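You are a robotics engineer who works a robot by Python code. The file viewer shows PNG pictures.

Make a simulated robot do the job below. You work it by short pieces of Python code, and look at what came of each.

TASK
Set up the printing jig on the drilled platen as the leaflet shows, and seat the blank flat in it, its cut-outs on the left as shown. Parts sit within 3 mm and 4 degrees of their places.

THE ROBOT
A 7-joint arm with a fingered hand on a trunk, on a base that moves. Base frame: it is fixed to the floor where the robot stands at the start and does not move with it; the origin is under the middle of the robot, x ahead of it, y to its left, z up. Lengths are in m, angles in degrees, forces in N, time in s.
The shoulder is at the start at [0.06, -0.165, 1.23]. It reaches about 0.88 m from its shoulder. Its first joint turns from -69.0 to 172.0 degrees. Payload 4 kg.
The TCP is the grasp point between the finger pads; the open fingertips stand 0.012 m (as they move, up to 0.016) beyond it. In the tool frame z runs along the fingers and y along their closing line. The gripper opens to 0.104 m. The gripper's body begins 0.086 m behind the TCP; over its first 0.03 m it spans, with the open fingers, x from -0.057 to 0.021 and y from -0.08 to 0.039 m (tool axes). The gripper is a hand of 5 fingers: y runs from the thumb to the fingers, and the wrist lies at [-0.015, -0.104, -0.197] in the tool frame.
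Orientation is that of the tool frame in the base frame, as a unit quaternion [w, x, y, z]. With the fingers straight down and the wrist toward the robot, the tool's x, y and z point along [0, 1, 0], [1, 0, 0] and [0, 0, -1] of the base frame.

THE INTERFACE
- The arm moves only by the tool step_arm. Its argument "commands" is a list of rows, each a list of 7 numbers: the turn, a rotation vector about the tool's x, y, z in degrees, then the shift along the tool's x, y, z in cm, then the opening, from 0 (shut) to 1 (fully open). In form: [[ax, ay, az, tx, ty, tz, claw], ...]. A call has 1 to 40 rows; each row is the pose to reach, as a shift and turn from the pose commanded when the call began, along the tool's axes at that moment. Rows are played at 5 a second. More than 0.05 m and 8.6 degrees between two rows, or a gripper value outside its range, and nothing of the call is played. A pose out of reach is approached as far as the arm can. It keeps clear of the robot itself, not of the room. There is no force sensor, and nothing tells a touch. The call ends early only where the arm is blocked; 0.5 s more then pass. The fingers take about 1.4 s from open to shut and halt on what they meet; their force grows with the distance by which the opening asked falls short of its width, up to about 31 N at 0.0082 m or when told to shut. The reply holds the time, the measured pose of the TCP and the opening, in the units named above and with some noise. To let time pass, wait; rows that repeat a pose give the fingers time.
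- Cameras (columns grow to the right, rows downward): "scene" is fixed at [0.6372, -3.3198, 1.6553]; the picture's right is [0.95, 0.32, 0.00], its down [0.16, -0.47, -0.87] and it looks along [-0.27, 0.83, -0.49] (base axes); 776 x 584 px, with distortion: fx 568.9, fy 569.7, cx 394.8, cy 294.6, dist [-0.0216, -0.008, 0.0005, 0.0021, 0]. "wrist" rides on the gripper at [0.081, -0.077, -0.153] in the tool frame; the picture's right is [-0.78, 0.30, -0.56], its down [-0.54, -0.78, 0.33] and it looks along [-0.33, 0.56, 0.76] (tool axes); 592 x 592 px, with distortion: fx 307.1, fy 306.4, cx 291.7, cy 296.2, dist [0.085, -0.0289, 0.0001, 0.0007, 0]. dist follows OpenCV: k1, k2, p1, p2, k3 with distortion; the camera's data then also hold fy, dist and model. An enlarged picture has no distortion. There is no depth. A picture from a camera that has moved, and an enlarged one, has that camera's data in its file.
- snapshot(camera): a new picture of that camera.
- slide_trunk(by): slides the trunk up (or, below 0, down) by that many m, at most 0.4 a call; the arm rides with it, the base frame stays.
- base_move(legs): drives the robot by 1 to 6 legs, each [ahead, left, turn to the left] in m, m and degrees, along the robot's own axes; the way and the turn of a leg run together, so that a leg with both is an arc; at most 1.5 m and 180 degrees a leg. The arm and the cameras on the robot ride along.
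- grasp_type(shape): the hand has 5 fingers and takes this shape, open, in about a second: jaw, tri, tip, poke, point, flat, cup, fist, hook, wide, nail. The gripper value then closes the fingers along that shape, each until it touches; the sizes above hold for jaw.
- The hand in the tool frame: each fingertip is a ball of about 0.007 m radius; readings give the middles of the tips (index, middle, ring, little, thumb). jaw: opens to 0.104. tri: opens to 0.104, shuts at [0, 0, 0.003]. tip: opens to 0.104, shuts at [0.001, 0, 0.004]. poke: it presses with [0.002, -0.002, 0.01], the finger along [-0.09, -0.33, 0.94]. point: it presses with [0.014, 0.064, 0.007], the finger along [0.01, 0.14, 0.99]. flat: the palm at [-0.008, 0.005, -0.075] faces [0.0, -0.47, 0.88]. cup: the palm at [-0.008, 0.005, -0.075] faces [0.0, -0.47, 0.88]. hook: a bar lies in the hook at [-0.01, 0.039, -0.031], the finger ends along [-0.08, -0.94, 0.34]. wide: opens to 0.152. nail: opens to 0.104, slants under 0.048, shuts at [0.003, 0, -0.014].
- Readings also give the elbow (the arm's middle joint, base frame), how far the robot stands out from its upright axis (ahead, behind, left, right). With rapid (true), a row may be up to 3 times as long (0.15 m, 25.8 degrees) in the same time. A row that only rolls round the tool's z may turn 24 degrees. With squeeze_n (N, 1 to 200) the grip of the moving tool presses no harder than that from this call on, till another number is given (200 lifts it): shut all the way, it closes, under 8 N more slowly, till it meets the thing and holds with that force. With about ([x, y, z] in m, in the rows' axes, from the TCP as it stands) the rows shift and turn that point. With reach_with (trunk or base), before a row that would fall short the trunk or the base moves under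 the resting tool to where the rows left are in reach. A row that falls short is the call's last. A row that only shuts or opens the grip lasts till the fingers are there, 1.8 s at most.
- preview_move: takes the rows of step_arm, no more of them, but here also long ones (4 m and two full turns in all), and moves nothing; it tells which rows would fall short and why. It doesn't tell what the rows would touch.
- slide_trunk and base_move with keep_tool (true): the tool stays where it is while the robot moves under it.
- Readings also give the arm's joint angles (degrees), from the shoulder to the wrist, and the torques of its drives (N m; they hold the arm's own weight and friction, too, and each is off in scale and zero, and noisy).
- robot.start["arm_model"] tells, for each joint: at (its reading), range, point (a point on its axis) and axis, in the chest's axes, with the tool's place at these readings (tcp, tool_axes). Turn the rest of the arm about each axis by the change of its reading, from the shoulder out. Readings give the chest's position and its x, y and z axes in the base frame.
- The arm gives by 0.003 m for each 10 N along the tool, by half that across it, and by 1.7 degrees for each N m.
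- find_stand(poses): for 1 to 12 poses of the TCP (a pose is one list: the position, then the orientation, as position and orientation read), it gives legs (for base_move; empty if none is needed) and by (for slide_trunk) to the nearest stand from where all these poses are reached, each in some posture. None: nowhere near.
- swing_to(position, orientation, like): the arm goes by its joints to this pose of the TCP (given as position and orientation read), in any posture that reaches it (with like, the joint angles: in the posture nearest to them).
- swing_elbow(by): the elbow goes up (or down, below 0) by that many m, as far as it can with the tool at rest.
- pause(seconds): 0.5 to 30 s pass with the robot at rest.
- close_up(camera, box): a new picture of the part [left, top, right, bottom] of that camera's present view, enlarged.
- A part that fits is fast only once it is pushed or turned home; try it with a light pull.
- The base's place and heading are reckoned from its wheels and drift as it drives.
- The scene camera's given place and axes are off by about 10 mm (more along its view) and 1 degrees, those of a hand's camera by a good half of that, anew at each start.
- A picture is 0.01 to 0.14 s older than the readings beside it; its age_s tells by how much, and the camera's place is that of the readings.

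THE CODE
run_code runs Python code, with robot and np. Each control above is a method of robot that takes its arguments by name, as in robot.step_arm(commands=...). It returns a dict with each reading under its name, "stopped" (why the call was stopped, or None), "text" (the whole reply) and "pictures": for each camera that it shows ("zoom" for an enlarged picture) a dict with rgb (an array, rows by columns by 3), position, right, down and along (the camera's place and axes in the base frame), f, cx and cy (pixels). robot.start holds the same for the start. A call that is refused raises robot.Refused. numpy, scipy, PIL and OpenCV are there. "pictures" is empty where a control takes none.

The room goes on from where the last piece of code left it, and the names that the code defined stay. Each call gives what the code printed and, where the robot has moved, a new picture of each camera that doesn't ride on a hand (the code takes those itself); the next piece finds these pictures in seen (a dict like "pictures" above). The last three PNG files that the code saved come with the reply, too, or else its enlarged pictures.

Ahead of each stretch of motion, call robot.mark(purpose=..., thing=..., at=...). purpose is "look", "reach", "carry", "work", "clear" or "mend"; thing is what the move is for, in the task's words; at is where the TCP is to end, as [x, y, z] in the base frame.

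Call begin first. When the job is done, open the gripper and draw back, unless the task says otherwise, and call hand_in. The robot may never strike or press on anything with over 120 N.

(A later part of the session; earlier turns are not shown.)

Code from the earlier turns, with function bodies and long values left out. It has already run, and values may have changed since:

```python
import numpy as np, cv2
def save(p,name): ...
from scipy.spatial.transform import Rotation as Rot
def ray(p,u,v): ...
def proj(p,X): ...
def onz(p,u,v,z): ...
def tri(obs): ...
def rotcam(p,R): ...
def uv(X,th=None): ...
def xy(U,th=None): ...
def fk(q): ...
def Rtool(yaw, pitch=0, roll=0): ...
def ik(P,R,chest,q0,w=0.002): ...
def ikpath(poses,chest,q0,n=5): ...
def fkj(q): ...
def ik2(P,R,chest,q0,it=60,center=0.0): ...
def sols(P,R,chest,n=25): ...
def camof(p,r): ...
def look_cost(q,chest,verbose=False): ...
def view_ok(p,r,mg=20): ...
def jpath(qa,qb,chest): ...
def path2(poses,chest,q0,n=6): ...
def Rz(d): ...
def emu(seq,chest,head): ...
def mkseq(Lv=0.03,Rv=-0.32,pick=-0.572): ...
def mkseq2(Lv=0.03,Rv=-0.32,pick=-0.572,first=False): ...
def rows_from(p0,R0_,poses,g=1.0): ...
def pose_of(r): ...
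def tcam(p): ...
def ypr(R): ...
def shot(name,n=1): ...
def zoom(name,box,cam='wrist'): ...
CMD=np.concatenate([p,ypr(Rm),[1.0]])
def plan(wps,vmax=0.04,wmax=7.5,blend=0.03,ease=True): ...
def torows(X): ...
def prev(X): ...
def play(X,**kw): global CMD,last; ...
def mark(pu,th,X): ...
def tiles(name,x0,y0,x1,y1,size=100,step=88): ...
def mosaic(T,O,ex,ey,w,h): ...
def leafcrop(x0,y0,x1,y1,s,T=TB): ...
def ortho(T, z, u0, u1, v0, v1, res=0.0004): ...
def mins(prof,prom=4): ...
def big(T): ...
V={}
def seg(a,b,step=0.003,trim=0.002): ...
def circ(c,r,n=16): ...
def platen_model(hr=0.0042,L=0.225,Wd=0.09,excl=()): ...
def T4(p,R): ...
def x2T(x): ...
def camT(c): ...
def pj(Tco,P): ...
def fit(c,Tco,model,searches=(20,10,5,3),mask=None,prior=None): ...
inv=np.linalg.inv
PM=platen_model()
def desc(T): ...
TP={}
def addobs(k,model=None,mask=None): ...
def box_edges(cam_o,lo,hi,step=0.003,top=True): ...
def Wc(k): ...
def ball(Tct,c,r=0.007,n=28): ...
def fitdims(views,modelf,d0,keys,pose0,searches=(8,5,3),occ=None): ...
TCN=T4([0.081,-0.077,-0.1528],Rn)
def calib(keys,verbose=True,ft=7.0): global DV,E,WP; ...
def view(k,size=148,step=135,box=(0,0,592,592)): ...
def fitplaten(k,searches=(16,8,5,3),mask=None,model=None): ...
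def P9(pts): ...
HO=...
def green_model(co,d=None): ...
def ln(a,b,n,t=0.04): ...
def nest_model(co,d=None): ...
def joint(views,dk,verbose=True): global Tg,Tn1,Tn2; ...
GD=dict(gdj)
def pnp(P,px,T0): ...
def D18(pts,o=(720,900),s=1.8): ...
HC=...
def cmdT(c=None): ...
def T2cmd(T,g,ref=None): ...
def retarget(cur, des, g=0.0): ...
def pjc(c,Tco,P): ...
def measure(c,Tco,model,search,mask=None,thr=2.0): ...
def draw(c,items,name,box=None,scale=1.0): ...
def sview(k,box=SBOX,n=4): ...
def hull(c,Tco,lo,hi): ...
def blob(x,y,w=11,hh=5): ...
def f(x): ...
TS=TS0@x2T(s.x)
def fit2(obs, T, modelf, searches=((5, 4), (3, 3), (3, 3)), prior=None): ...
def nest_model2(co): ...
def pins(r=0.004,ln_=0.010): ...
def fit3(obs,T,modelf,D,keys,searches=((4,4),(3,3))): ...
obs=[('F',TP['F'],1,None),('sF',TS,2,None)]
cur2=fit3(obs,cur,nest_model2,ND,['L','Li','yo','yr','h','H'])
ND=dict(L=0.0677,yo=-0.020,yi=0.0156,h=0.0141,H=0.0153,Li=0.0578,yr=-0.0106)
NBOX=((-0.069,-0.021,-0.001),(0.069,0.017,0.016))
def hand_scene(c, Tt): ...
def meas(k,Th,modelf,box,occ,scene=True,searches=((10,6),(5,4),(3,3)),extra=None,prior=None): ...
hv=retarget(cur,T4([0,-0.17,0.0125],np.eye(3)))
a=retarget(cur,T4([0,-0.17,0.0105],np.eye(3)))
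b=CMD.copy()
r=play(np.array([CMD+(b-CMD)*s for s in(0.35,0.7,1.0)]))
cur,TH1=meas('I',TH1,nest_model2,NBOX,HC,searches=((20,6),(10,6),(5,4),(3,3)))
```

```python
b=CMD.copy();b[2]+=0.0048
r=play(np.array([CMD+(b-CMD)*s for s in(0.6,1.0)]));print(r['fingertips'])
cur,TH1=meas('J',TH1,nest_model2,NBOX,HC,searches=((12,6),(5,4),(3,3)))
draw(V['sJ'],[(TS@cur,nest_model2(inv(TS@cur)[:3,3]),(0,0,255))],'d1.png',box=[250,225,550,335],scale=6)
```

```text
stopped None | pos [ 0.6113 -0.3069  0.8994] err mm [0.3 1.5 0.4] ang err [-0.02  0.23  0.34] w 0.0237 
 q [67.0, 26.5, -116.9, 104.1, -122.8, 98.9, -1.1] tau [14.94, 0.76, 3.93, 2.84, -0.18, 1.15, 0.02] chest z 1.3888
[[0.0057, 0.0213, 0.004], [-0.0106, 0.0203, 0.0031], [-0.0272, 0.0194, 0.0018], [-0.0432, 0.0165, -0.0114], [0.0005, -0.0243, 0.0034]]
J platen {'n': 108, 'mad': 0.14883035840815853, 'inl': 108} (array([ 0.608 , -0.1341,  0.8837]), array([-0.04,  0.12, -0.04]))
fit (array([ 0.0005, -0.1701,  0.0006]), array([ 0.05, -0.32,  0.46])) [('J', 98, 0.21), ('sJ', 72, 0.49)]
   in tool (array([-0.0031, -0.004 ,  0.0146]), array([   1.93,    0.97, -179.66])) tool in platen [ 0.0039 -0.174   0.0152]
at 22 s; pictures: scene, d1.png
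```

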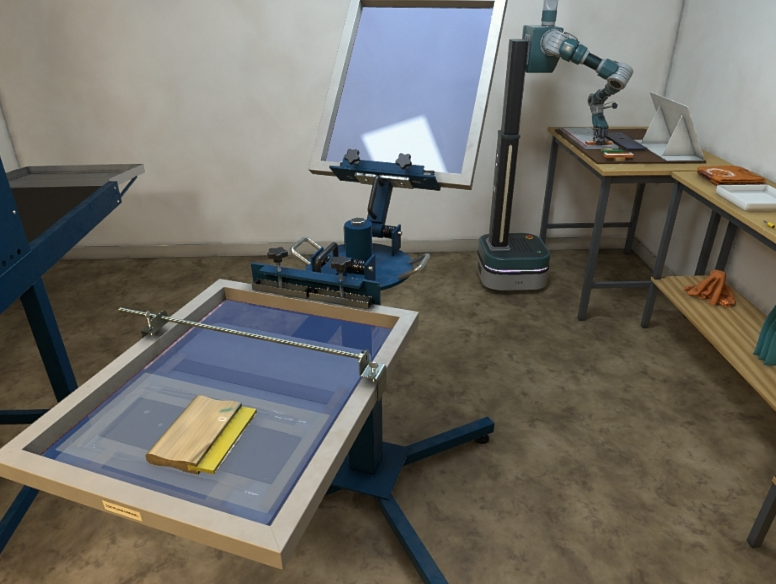

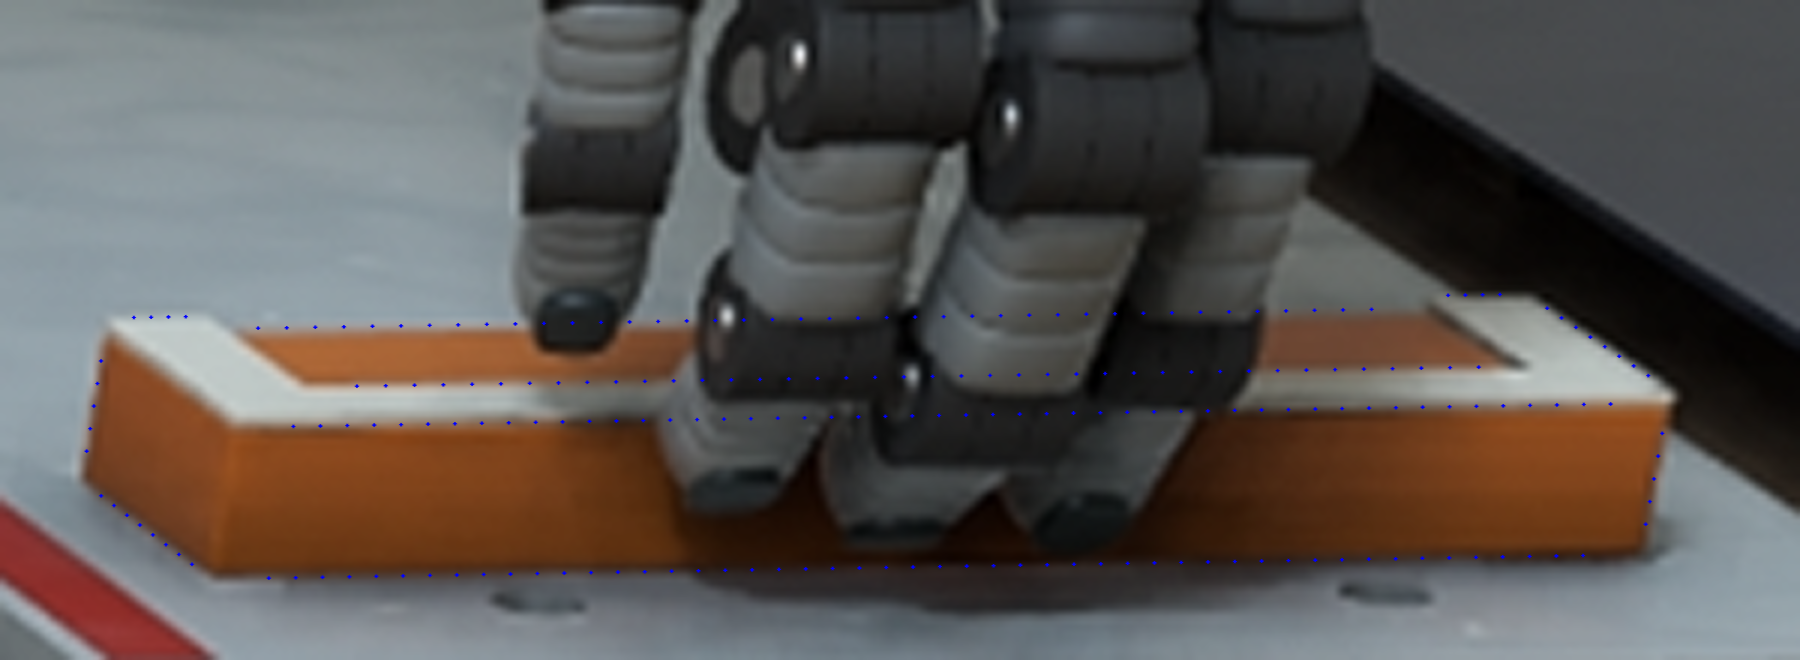

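```python
b=CMD.copy();b[2]-=0.0068;b[0]-=0.0002
r=play(np.array([CMD+(b-CMD)*s for s in(0.5,1.0)]));print(r['fingertips'])
cur,TH1=meas('K',TH1,nest_model2,NBOX,HC,searches=((12,6),(5,4),(3,3)))
calib(list('ABCDFGHJ'))
Tn2,_=fitdims('BCDF',nest_model,ND,[],[0.0053,-0.4298,0.002,0.003],searches=(4,3,3))
Tg,_=fitdims('BCDF',green_model,GD,[],[0.0053,-0.3614,0.002,0.003],searches=(4,3,3))
print(desc(WP@Tn2),desc(WP@Tg))
```

```text
stopped None | pos [ 0.612  -0.3065  0.8994] err mm [1.2 1.8 7.2] ang err [-0.02  0.09  0.43] w 0.0237 
 q [66.8, 26.3, -116.9, 103.5, -122.9, 98.8, -1.3] tau [11.12, 0.99, 1.82, 2.15, -0.28, -0.34, -0.15] chest z 1.3904
[[0.0059, 0.0202, 0.0038], [-0.0106, 0.0203, 0.0031], [-0.0272, 0.0194, 0.0018], [-0.0432, 0.0165, -0.0114], [0.0005, -0.0243, 0.0034]]
K platen {'n': 110, 'mad': 0.16881300989440468, 'inl': 110} (array([ 0.6073, -0.1342,  0.8834]), array([0.09, 0.16, 0.19]))
fit (array([ 0.0005, -0.17  ,  0.0001]), array([ 0.17, -0.06,  0.22])) [('K', 98, 0.22), ('sK', 72, 0.44)]
   in tool (array([-0.0033, -0.004 ,  0.0137]), array([   1.79,    0.58, -179.8 ])) tool in platen [ 0.0041 -0.1739  0.0138]
E mm [-1.8573  7.347  -5.4273] deg [ 0.6445 -0.3204  0.2343] sd [0.5078 0.5689 1.2013] [0.0971 0.1008 0.1276]
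platen (array([ 0.6084, -0.1338,  0.8841]), array([-0.17,  0.07, -0.08])) sd [0.8982 0.6977 1.0909]
 tips px [ 0.  1. -1. -1.  0.  6.  8. -7. -6. -0.  4. -0. -3.  2.  0.  5.]
  A [-1.4   0.86  1.2 ] [ 0.1  -0.17 -0.01]
  B [ 0.21 -0.22 -0.39] [-0.02 -0.05  0.02]
  C [-0.45  0.36  0.57] [-0.07  0.09 -0.03]
  D [-0.07 -0.3  -0.32] [-0.   -0.02 -0.07]
  F [-0.01 -0.92 -0.79] [0.13 0.05 0.09]
  G [ 0.84  0.07 -0.61] [-0.    0.07  0.05]
  H [0.08 0.21 0.46] [ 0.05 -0.02 -0.03]
  J [ 0.35 -0.1  -0.5 ] [-0.08 -0.01  0.02]
pose in platen [ 0.0054 -0.4283  0.0029] 0.14291316591491424 {'L': 67.7, 'yo': -20.0, 'yi': 15.6, 'h': 14.1, 'H': 15.3, 'Li': 57.8, 'yr': -10.6} mad 0.33212340644690075
pose in platen [ 0.0053 -0.3614  0.0022] 0.3497763488769289 {'L': np.float64(53.36), 'W': np.float64(13.59), 'h': np.float64(13.9)} mad 0.49221987971094433
(array([ 0.6125, -0.5621,  0.8876]), array([-0.03,  0.07, -0.08])) (array([ 0.6126, -0.4952,  0.8869]), array([ 0.18,  0.07, -0.08]))
at 23 s; pictures: scene, 419_zoom.png, 420_zoom.png, 421_zoom.png
```

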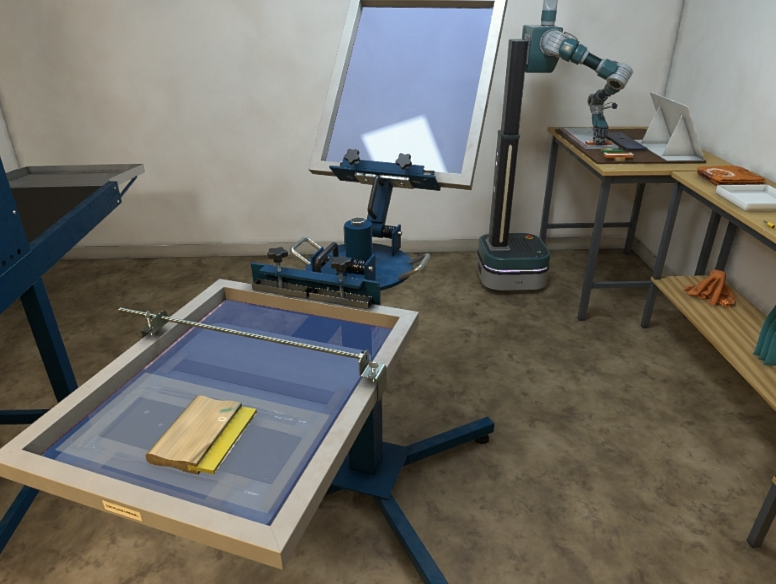

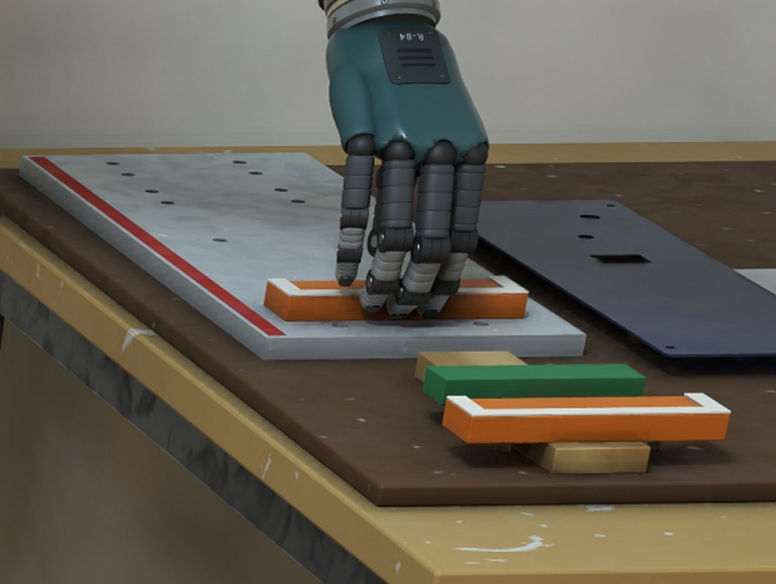

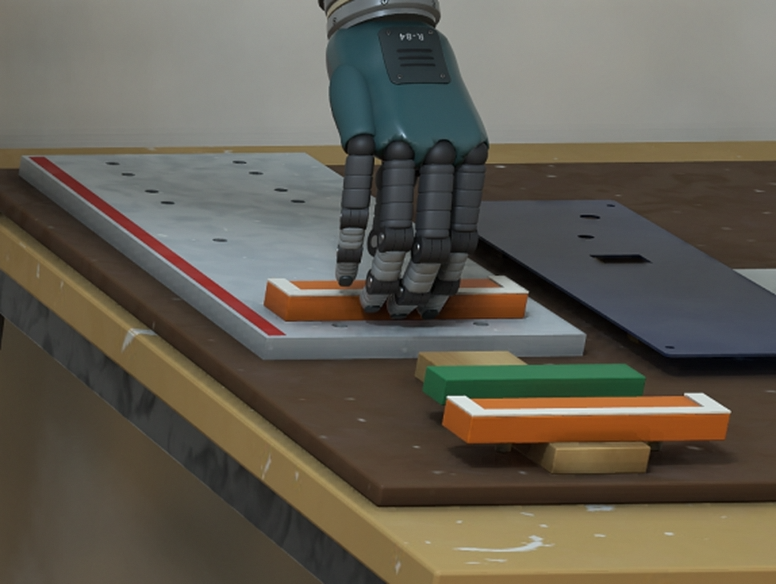

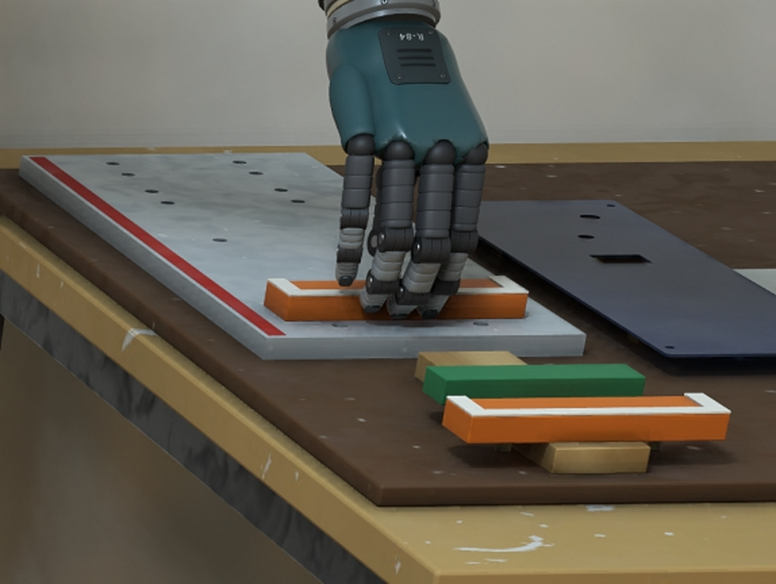

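```python
TR1=cur.copy();OFF=np.array([0.0003,0.0017,0.0013])
a=CMD.copy();a[2]+=0.0045;b=a.copy();b[6]=0.56
mark('clear','orange nest (right end of the jig)',a+np.array([0,0,0.04,0,0,0,0]))
r=play(np.array([a,b]));print(r['fingertips'])
g=np.array([0.6162,-0.5648,0.9005])-OFF
u1=CMD.copy();u1[2]=0.95
X=plan([u1,[g[0],g[1],0.95,-88.3,0,0,0.56],[g[0],g[1],g[2],-88.3,0,0,0.56]],vmax=0.03,blend=0.022)
if prev(X):
    mark('reach','orange nest (left end of the jig)',g);r=play(X);view('L');V['L']['occ']=[HO]
    T=inv(Wc('L'))@WP@Tn2
    T,info=fit(V['L'],T,nest_model2(inv(T)[:3,3]),searches=(14,8,4,3),prior=lambda T_:np.degrees(Rot.from_matrix((Wc('L')@T_)[:3,:3]).as_rotvec()[:2])*10)
    print(info,'in tool',desc(TCN@E@T));TH2=T
    draw(V['L'],[(T,nest_model2(inv(T)[:3,3]),(0,0,255))],'d1.png',box=[0,500,1900,2300],scale=0.7)
```

```text
stopped None | pos [ 0.6119 -0.3064  0.8989] err mm [1.2 1.9 2.2] ang err [-0.13  0.12  0.32] w 0.0602 
 q [66.8, 26.4, -117.0, 103.8, -122.9, 98.8, -1.2] tau [13.59, 0.28, 3.55, 3.1, 0.04, 0.64, -0.09] chest z 1.3888
[[0.0054, 0.0364, 0.0045], [-0.011, 0.0364, 0.0044], [-0.0269, 0.0368, -0.0001], [-0.0437, 0.0393, -0.0122], [0.0001, -0.0386, 0.0028]]
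13 rows; in reach
stopped None | pos [ 0.6152 -0.5636  0.9002] err mm [-0.7  2.9  1. ] ang err [ 0.13 -0.14  0.09] w 0.0595 
 q [72.4, 62.3, -124.0, 105.7, -138.5, 79.3, -24.6] tau [10.23, 2.93, 2.99, 2.0, -0.42, 0.62, -0.07] chest z 1.3886
{'n': 112, 'mad': 0.13350069177115198, 'inl': 112} in tool (array([-0.0046, -0.0023,  0.0128]), array([   1.95,   -0.18, -179.84]))
at 27 s; pictures: scene, d1.png
```

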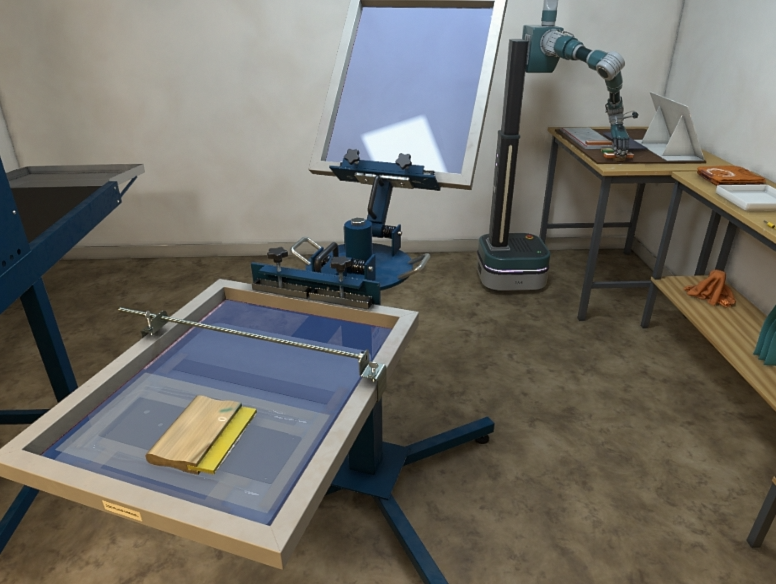

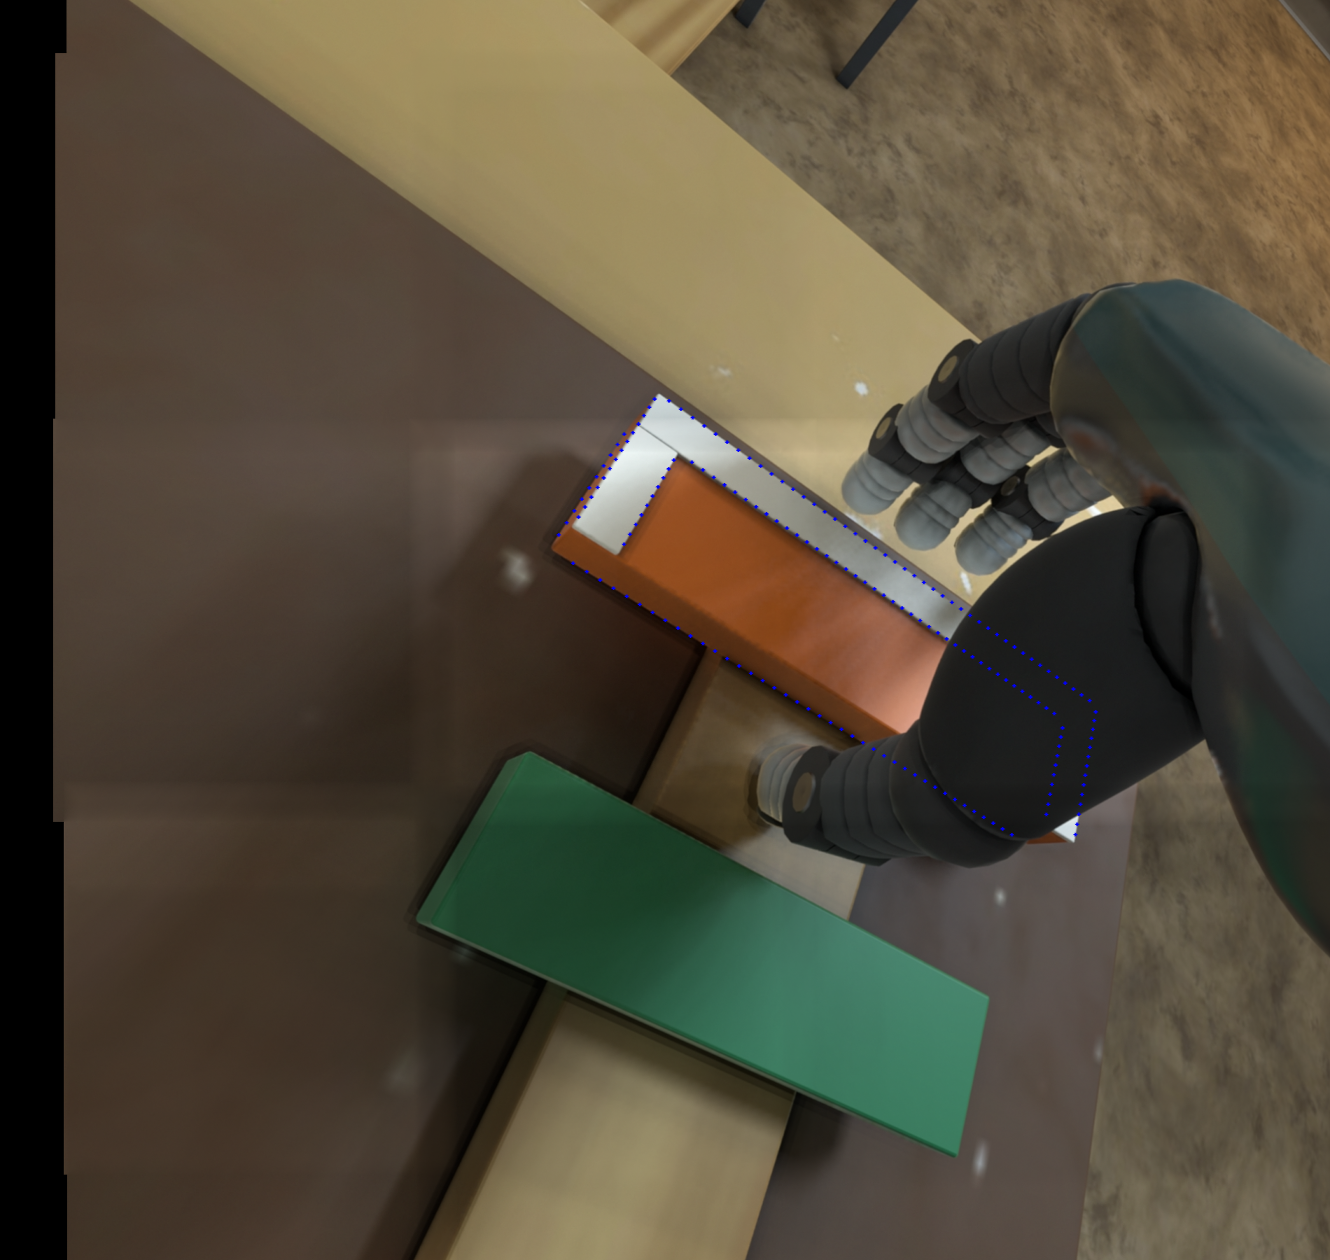

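```python
a=CMD.copy();a[2]+=0.0008;a[1]-=0.0005;a[6]=0.45
b=a.copy();b[6]=0.0
r=play(np.array([a,b]),squeeze_n=25);print(r['fingertips'])
Nt=T4([-0.0043,-0.0035,0.0137],Rot.from_euler('ZYX',[1.8,0.8,180],degrees=True).as_matrix())
Tt=WP@T4([0,0.17,0.0185],Rz(180))@inv(Nt);Tt[:3,3]-=OFF
hv=T2cmd(Tt,0.0,ref=np.array([0,0,0,-268.]));print(hv)
u1=CMD.copy();u1[2]=0.955
u2=hv.copy();u2[2]=0.955
m1=u1+(u2-u1)*0.5;m1[2]=0.97
X=plan([u1,m1,u2,hv],vmax=0.035,wmax=7.5,blend=0.03)
if prev(X):
    mark('carry','orange nest (left end of the jig)',hv);r=play(X);print(r['fingertips'])
    view('M');V['M']['occ']=[HC]
    T=inv(TCN@E)@Nt
    T,info=fit(V['M'],T,nest_model2(inv(T)[:3,3]),searches=(16,8,4,3));print(info,'in tool',desc(TCN@E@T));TH2=T
    draw(V['M'],[(T,nest_model2(inv(T)[:3,3]),(0,0,255)),(inv(Wc('M'))@WP,PM,(255,0,0))],'d1.png',box=[0,500,1900,2300],scale=0.8)
    c=sview('M');save(c,'d2.png')
```

```text
stopped None | pos [ 0.6156 -0.5652  0.9008] err mm [-0.3  1.8  0.8] ang err [ 0.13 -0.11 -0.02] w 0.0318 
 q [72.5, 62.5, -124.0, 105.7, -138.5, 79.3, -24.8] tau [10.9, 3.48, 3.1, 1.74, -0.27, 0.76, -0.13] chest z 1.3886
[[0.0068, 0.0222, 0.0037], [-0.0116, 0.0219, 0.0035], [-0.0276, 0.0195, -0.0002], [-0.0417, 0.0202, -0.0118], [0.0013, -0.0224, 0.0035]]
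[   0.604     0.0379    0.9147 -268.3703    0.1019   -0.7268    0.    ]
28 rows; in reach
stopped None | pos [0.6058 0.0381 0.9169] err mm [1.7 0.2 2.2] ang err [-0.03  0.04  0.05] w 0.0267 
 q [47.4, 8.5, -87.4, 87.2, -123.4, 48.2, 164.3] tau [13.02, -4.06, 4.78, 5.82, 0.15, -0.9, -0.13] chest z 1.3871
[[0.0068, 0.0222, 0.0037], [-0.0116, 0.0219, 0.0035], [-0.0276, 0.0206, 0.0001], [-0.0413, 0.0181, -0.0122], [0.0004, -0.0228, 0.0037]]
{'n': 100, 'mad': 0.2513723916006011, 'inl': 95} in tool (array([-0.004 , -0.0032,  0.0137]), array([  4.24,  -0.44, 179.99]))
at 35 s; pictures: scene, d1.png, d2.png
```

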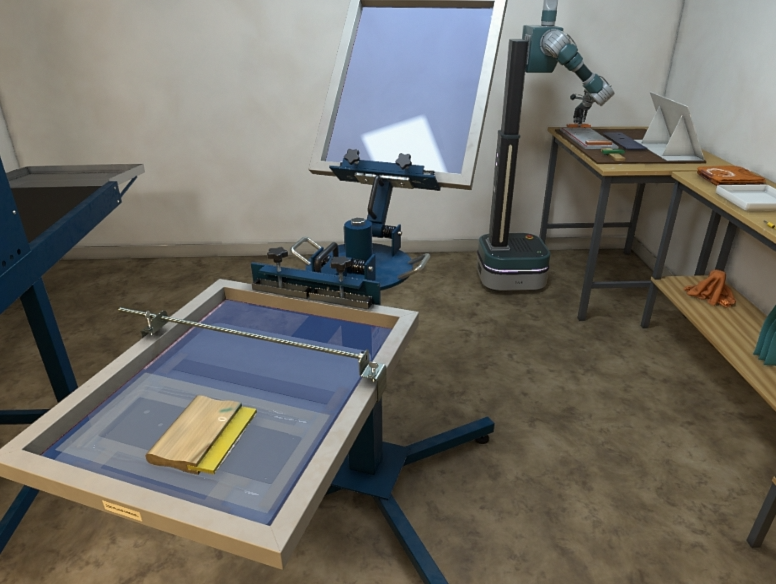

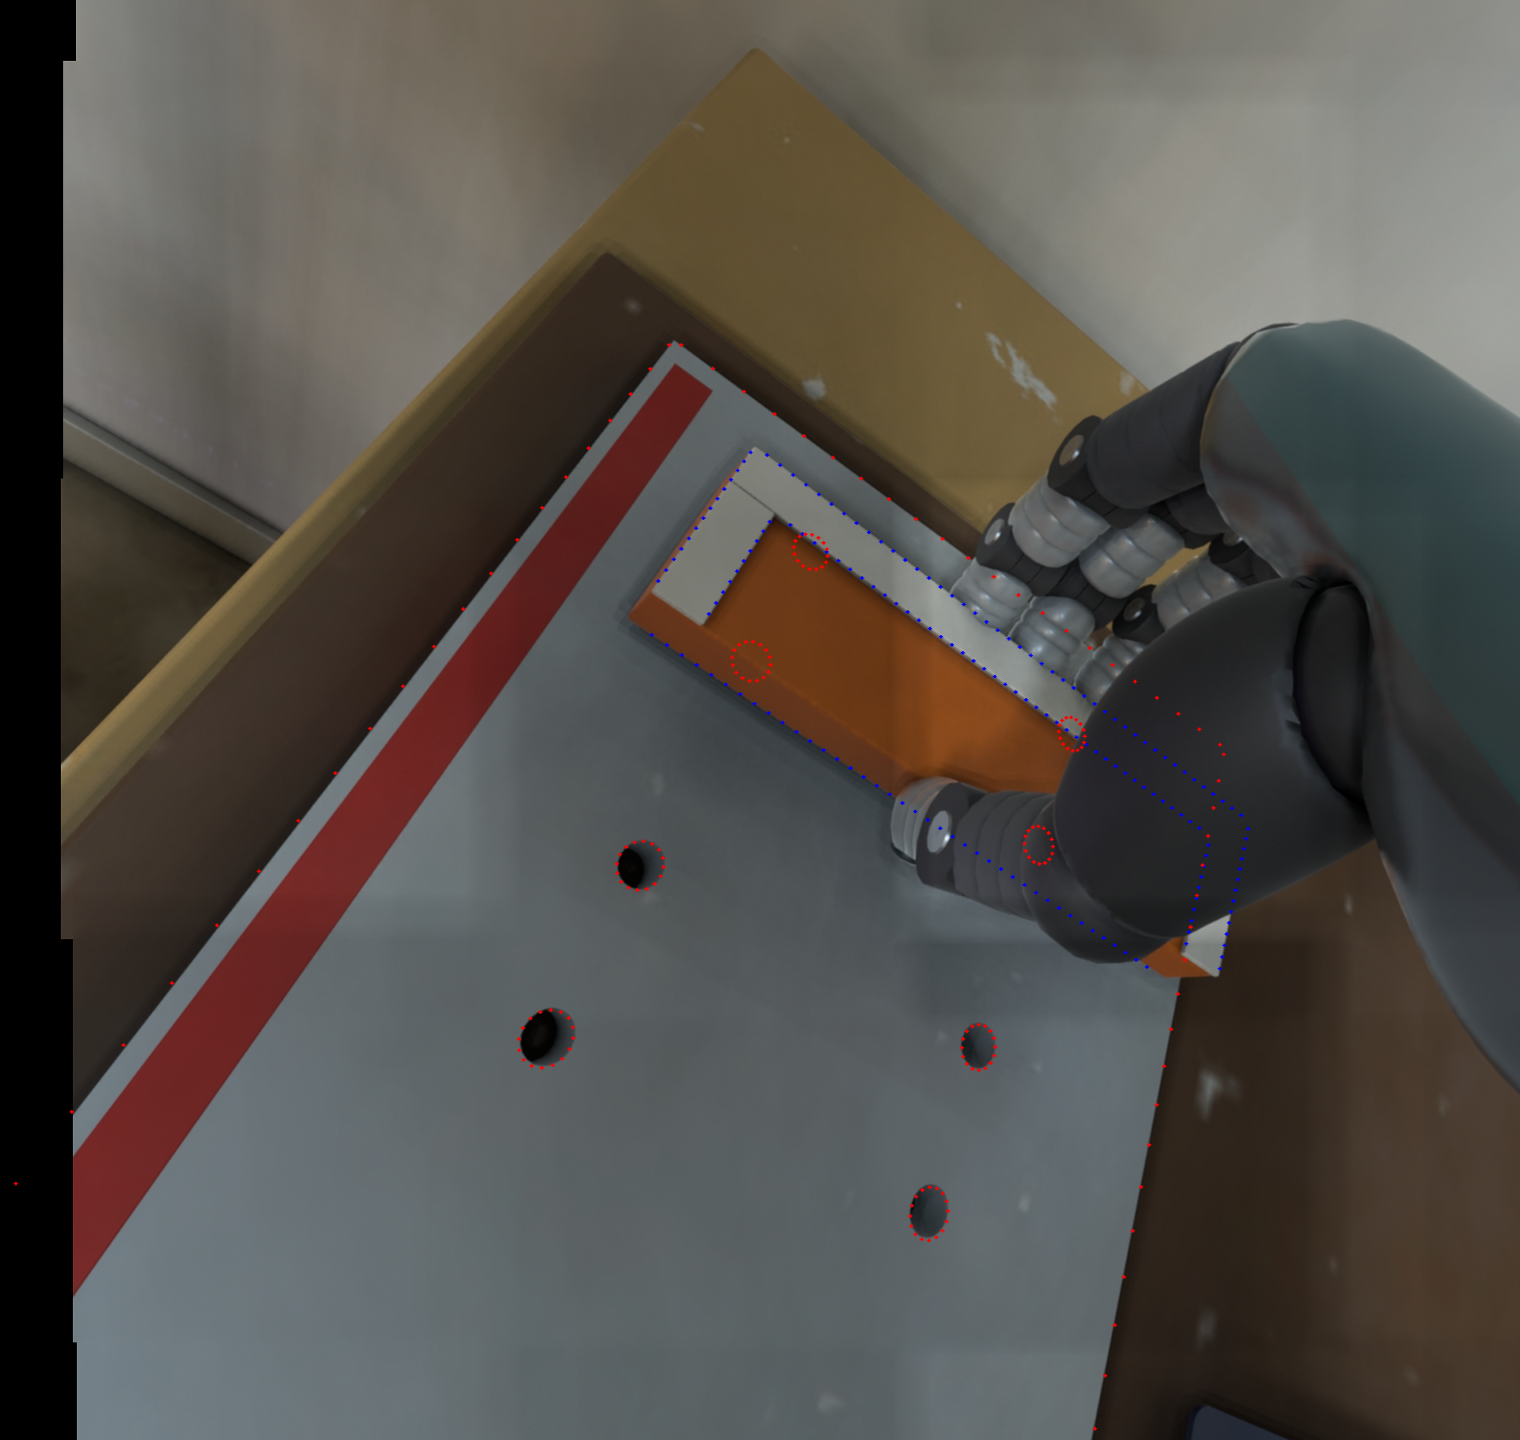

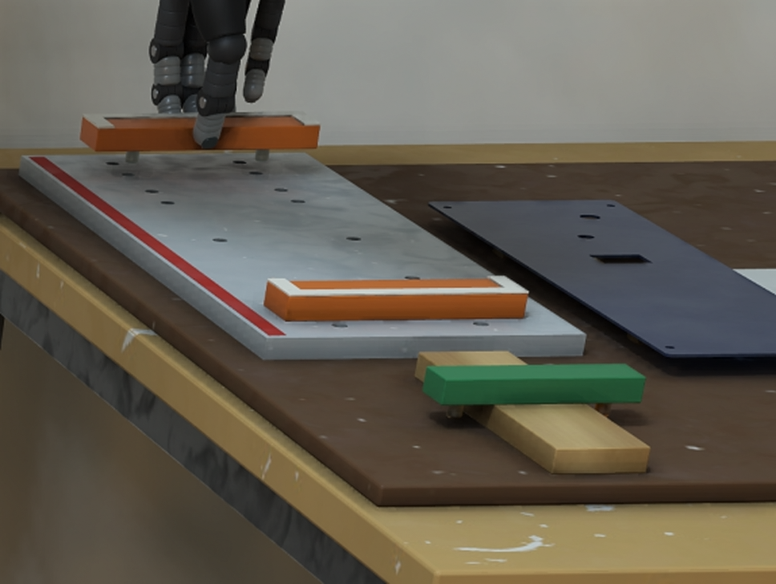

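```python
_nm2=nest_model2
def nest_model3(co):
    m=_nm2(co)
    if np.linalg.norm(co)>1.5 and co[1]>0:
        L,yo,yi,h,H,Li,yr=[ND[k] for k in('L','yo','yi','h','H','Li','yr')]
        m=ln((-L,yi,0),(L,yi,0),50)+ln((-Li,yr,h),(Li,yr,h),40)+ln((L,yo,0),(L,yo,h),5,.2)+ln((-L,yi,0),(-L,yi,h),5,.2)+ln((L,yi,0),(L,yo,0),8,.15)+ln((L,yi,h),(L,yo,h),8,.15)+ln((L,yi,h),(Li,yi,h),4,.25)+ln((-L,yi,h),(-Li,yi,h),4,.25)
    return m
def hand_scene(c,Tt):
    if Tt[1,1]>0: return hull(c,TS@Tt,(-0.013,-0.036,-0.12),(0.014,-0.01,0.011))
    return hull(c,TS@Tt,(-0.052,-0.036,-0.12),(0.016,0.040,0.011))
msk=[hull(V['M'],TH2,*NBOX)];fitplaten('M',mask=msk);addobs('M',mask=msk)
V['sM']['occ']=[hand_scene(V['sM'],inv(TCN@E@TP['M']))]
cur=fit2([('M',TP['M'],1,None),('sM',TS,2,None)],inv(TP['M'])@TH2,nest_model3,searches=((5,4),(3,3),(3,3)));TH2=TP['M']@cur
print('wrist only',desc(inv(TP['M'])@T))
draw(V['sM'],[(TS@cur,nest_model3(inv(TS@cur)[:3,3]),(0,0,255)),(TS@cur,pins(),(0,255,0)),(TS,PM,(255,0,0))],'d1.png',box=[50,90,350,210],scale=6)
```

```text
M platen {'n': 105, 'mad': 0.144059245247815, 'inl': 105} (array([ 0.6087, -0.1334,  0.8831]), array([-0.12, -0.02,  0.08]))
fit (array([0.0008, 0.1688, 0.0182]), array([177.56,   0.89,  -0.4 ])) [('M', 90, 0.4), ('sM', 94, 0.84)]
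wrist only (array([0.0008, 0.1689, 0.0179]), array([177.49,   1.04,   0.14]))
at 35 s; pictures: d1.png
```

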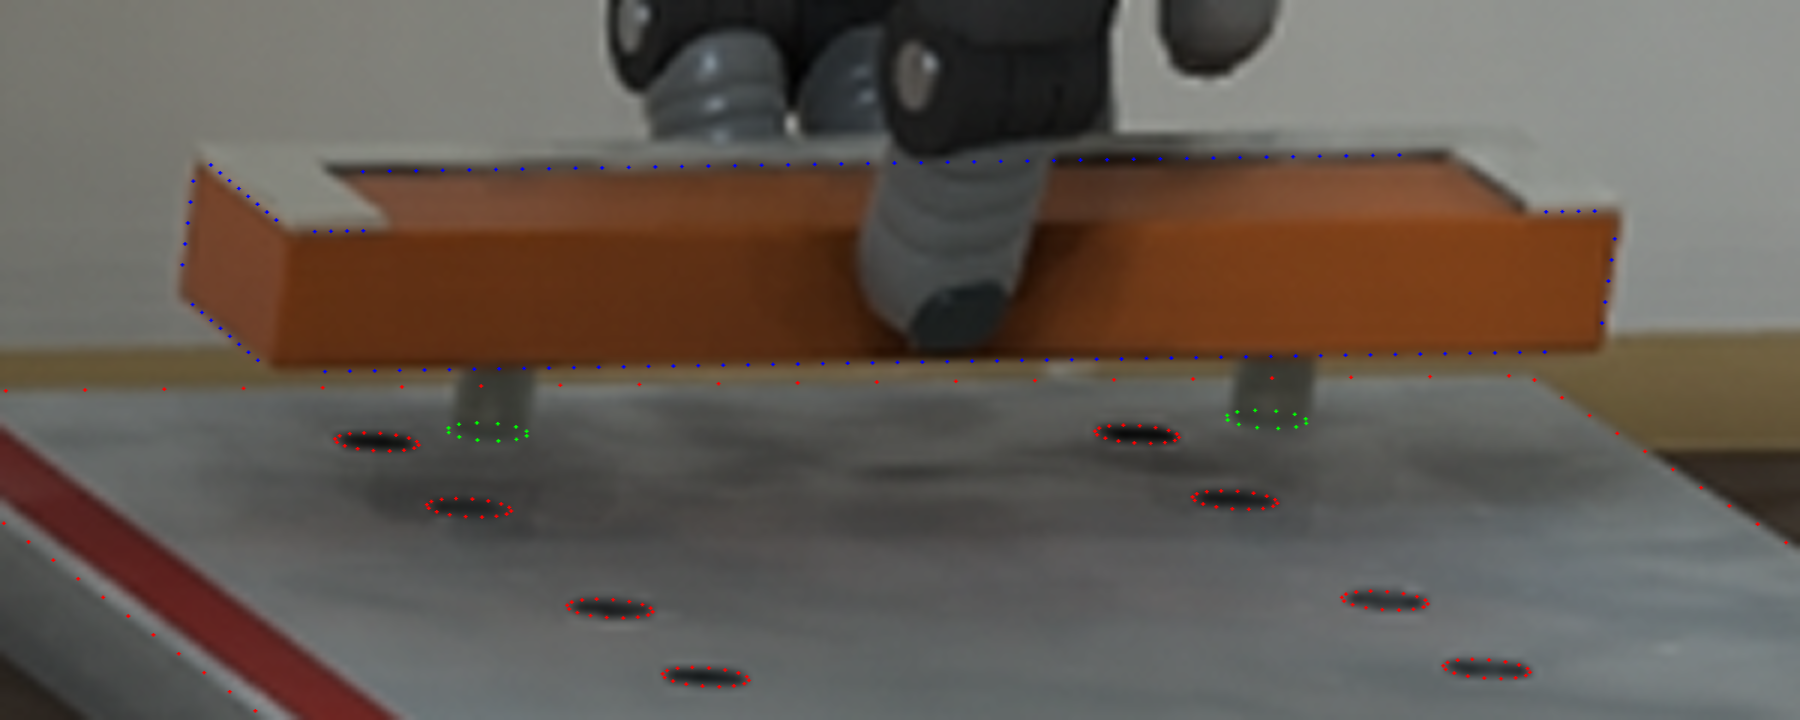

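```python
def nest_model3(co):
    m=_nm2(co)
    if np.linalg.norm(co)>1.5 and co[1]>0:
        L,yo,yi,h,H,Li,yr=[ND[k] for k in('L','yo','yi','h','H','Li','yr')]
        m=ln((-L,yi,0),(L,yi,0),50)+ln((L,yo,0),(L,yo,h),5,.2)+ln((-L,yi,0),(-L,yi,h),5,.2)+ln((L,yi,0),(L,yo,0),8,.15)+ln((L,yi,h),(L,yo,h),8,.15)+ln((L,yi,h),(Li,yi,h),4,.25)+ln((-L,yi,h),(-Li,yi,h),4,.25)
    return m
cur=fit2([('M',TP['M'],1,None),('sM',TS,2,None)],cur,nest_model3,searches=((3,3),(3,3)));TH2=TP['M']@cur
hv=retarget(cur,T4([0,0.17,0.0122],Rz(180)));print(hv-CMD)
r=play(plan([hv],vmax=0.004,wmax=2,ease=False));print(r['fingertips'])
cur,TH2=meas('N',TH2,nest_model3,NBOX,HC)
draw(V['sN'],[(TS@cur,nest_model3(inv(TS@cur)[:3,3]),(0,0,255))],'d1.png',box=[50,90,350,210],scale=6)
```

```text
fit (array([0.0008, 0.1688, 0.0179]), array([177.56,   0.83,   0.27])) [('M', 90, 0.33), ('sM', 69, 0.45)]
[-0.0008  0.0009 -0.0056  2.4391 -0.3365  0.815   0.    ]
stopped None | pos [0.6036 0.0407 0.9096] err mm [0.4 1.9 0.5] ang err [-0.13  0.15 -0.23] w 0.0267 
 q [47.5, 7.9, -87.8, 85.3, -120.1, 47.6, 159.9] tau [14.0, -5.09, 4.79, 5.94, 0.3, -0.86, -0.19] chest z 1.3871
[[0.0068, 0.0222, 0.0037], [-0.0116, 0.0219, 0.0035], [-0.0276, 0.0206, 0.0001], [-0.0413, 0.0181, -0.0122], [0.0004, -0.0228, 0.0037]]
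N platen {'n': 103, 'mad': 0.1526729506565067, 'inl': 103} (array([ 0.6088, -0.1339,  0.884 ]), array([-0.13, -0.11,  0.03]))
fit (array([-0.0012,  0.1698,  0.0115]), array([179.86,   0.28,   0.4 ])) [('N', 90, 0.3), ('sN', 69, 0.43)]
   in tool (array([-0.004 , -0.0033,  0.0137]), array([   4.2 ,   -0.25, -179.7 ])) tool in platen [-0.0054  0.1728  0.0252]
at 36 s; pictures: scene, d1.png
```

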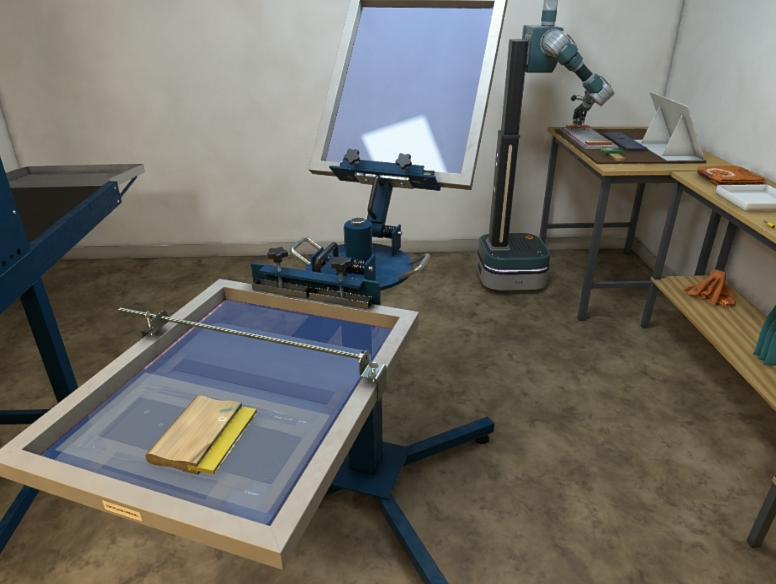

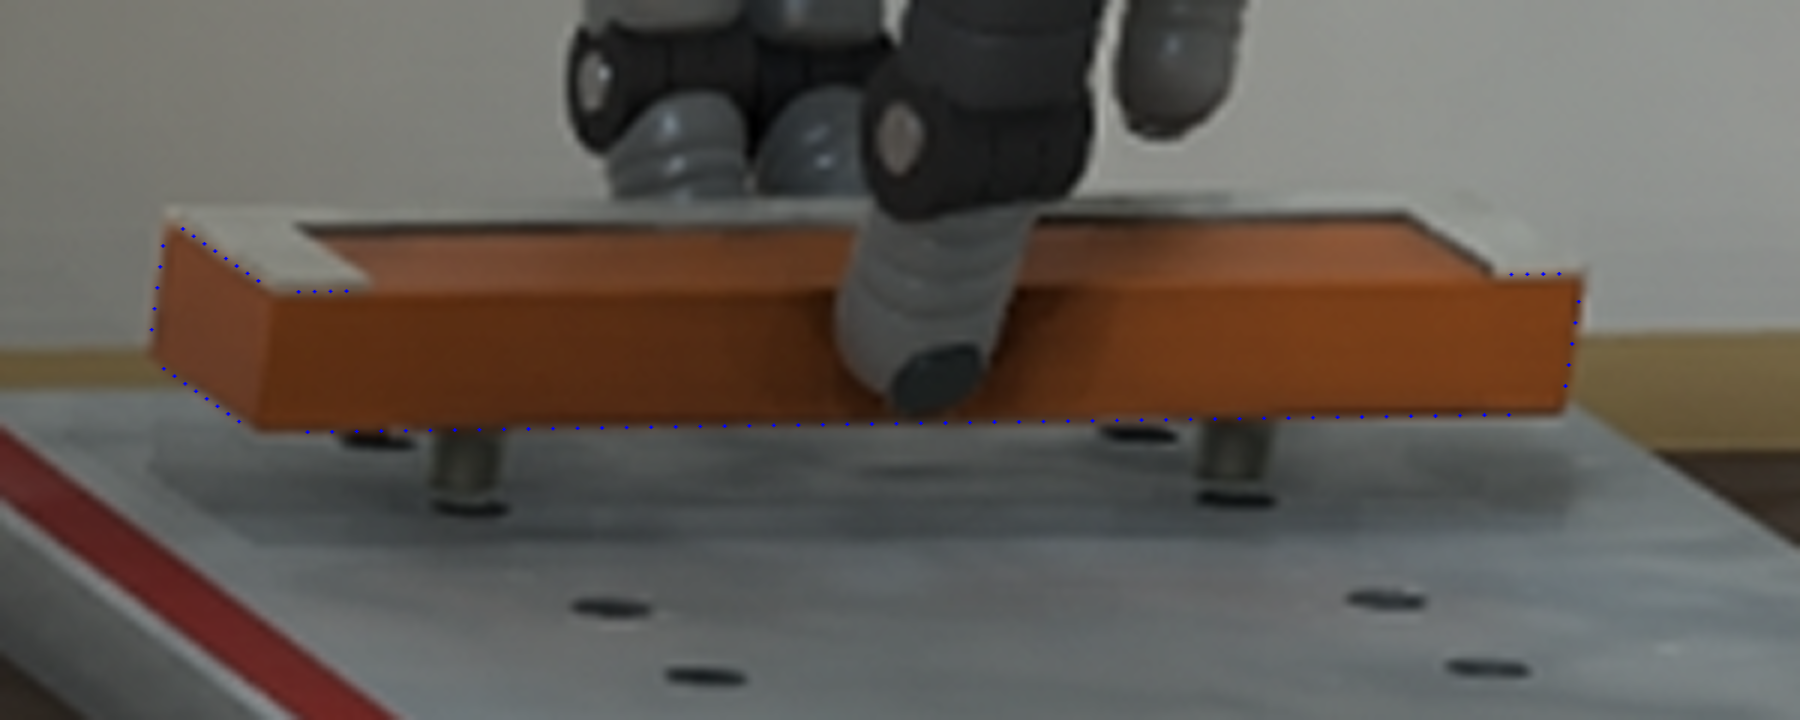

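```python
mark('work','orange nest (left end of the jig)',CMD-np.array([0,0,0.0115,0,0,0,0]))
a=retarget(cur,T4([-0.0001,0.17,0.0108],Rz(180)));b=retarget(cur,T4([-0.0002,0.17,0.0055],Rz(180)))
r=play(np.array([a,(a+b)/2,b]));print(r['fingertips'])
cur,TH2=meas('O',TH2,nest_model3,NBOX,HC)
draw(V['sO'],[(TS@cur,nest_model3(inv(TS@cur)[:3,3]),(0,0,255))],'d1.png',box=[50,90,350,210],scale=6)
```

```text
stopped None | pos [0.6058 0.0419 0.9075] err mm [1.5 3.  4.4] ang err [-0.27 -0.21 -0.18] w 0.0267 
 q [47.2, 7.8, -87.5, 84.1, -118.6, 46.7, 158.1] tau [11.37, -3.34, 3.44, 3.09, -0.16, -0.53, -0.25] chest z 1.3884
[[0.0068, 0.0222, 0.0037], [-0.0111, 0.0208, 0.0035], [-0.0281, 0.02, -0.0003], [-0.0413, 0.0181, -0.0122], [0.0004, -0.0228, 0.0037]]
O platen {'n': 103, 'mad': 0.1442955584860006, 'inl': 103} (array([ 0.6081, -0.1332,  0.8837]), array([-0.17, -0.12,  0.13]))
fit (array([0.0005, 0.1703, 0.0098]), array([179.9 ,   0.13,  -0.48])) [('O', 91, 0.23), ('sO', 69, 0.51)]
   in tool (array([-0.0041, -0.0035,  0.0131]), array([   4.15,   -0.55, -179.8 ])) tool in platen [-0.0038  0.1733  0.023 ]
at 37 s; pictures: scene, d1.png
```

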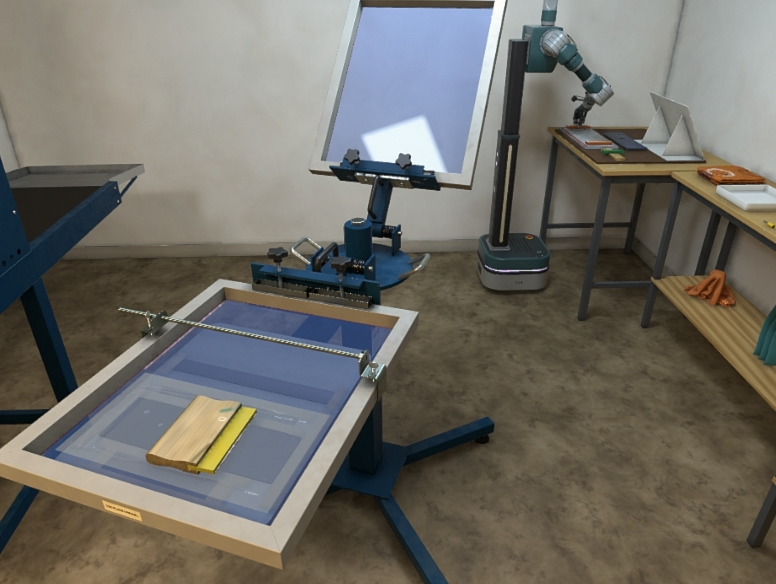

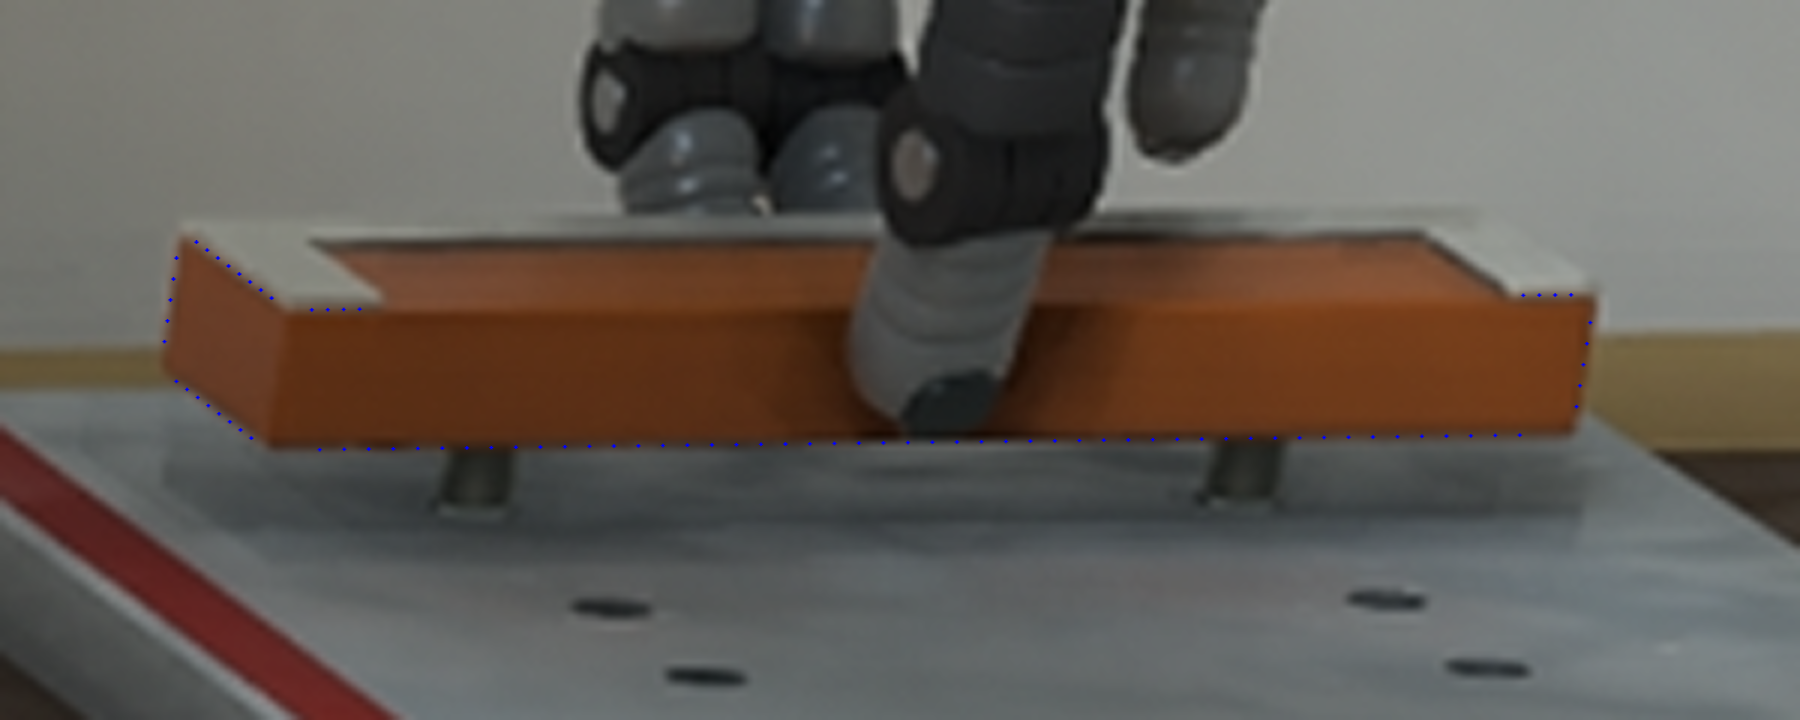

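```python
a=CMD.copy();a[2]+=0.003;a[0]-=0.0004;a[1]-=0.0003
b=a.copy();b[0]-=0.0007;b[1]-=0.0002
c_=b.copy();c_[2]-=0.002
r=play(np.array([a,b,c_]));print(r['fingertips'])
cur,TH2=meas('P',TH2,nest_model3,NBOX,HC)
draw(V['sP'],[(TS@cur,nest_model3(inv(TS@cur)[:3,3]),(0,0,255))],'d1.png',box=[50,90,350,210],scale=6)
```

```text
stopped None | pos [0.6039 0.0397 0.9053] err mm [0.8 1.3 1.2] ang err [-0.27 -0.01 -0.02] w 0.0264 
 q [47.0, 7.9, -87.6, 84.2, -118.9, 46.8, 158.3] tau [13.67, -5.44, 5.19, 5.53, 0.34, -0.9, -0.09] chest z 1.3883
[[0.0068, 0.0222, 0.0037], [-0.0111, 0.0208, 0.0035], [-0.0281, 0.02, -0.0003], [-0.0413, 0.0181, -0.0122], [0.0004, -0.0228, 0.0037]]
P platen {'n': 103, 'mad': 0.14140936494146336, 'inl': 103} (array([ 0.6082, -0.1331,  0.8827]), array([-0.13, -0.09,  0.08]))
fit (array([-0.0001,  0.1697,  0.0071]), array([-179.98,    0.21,   -0.38])) [('P', 91, 0.27), ('sP', 69, 0.49)]
   in tool (array([-0.0042, -0.0035,  0.0136]), array([   4.03,   -0.7 , -179.93])) tool in platen [-0.0044  0.1727  0.0207]
at 38 s; pictures: scene, d1.png
```

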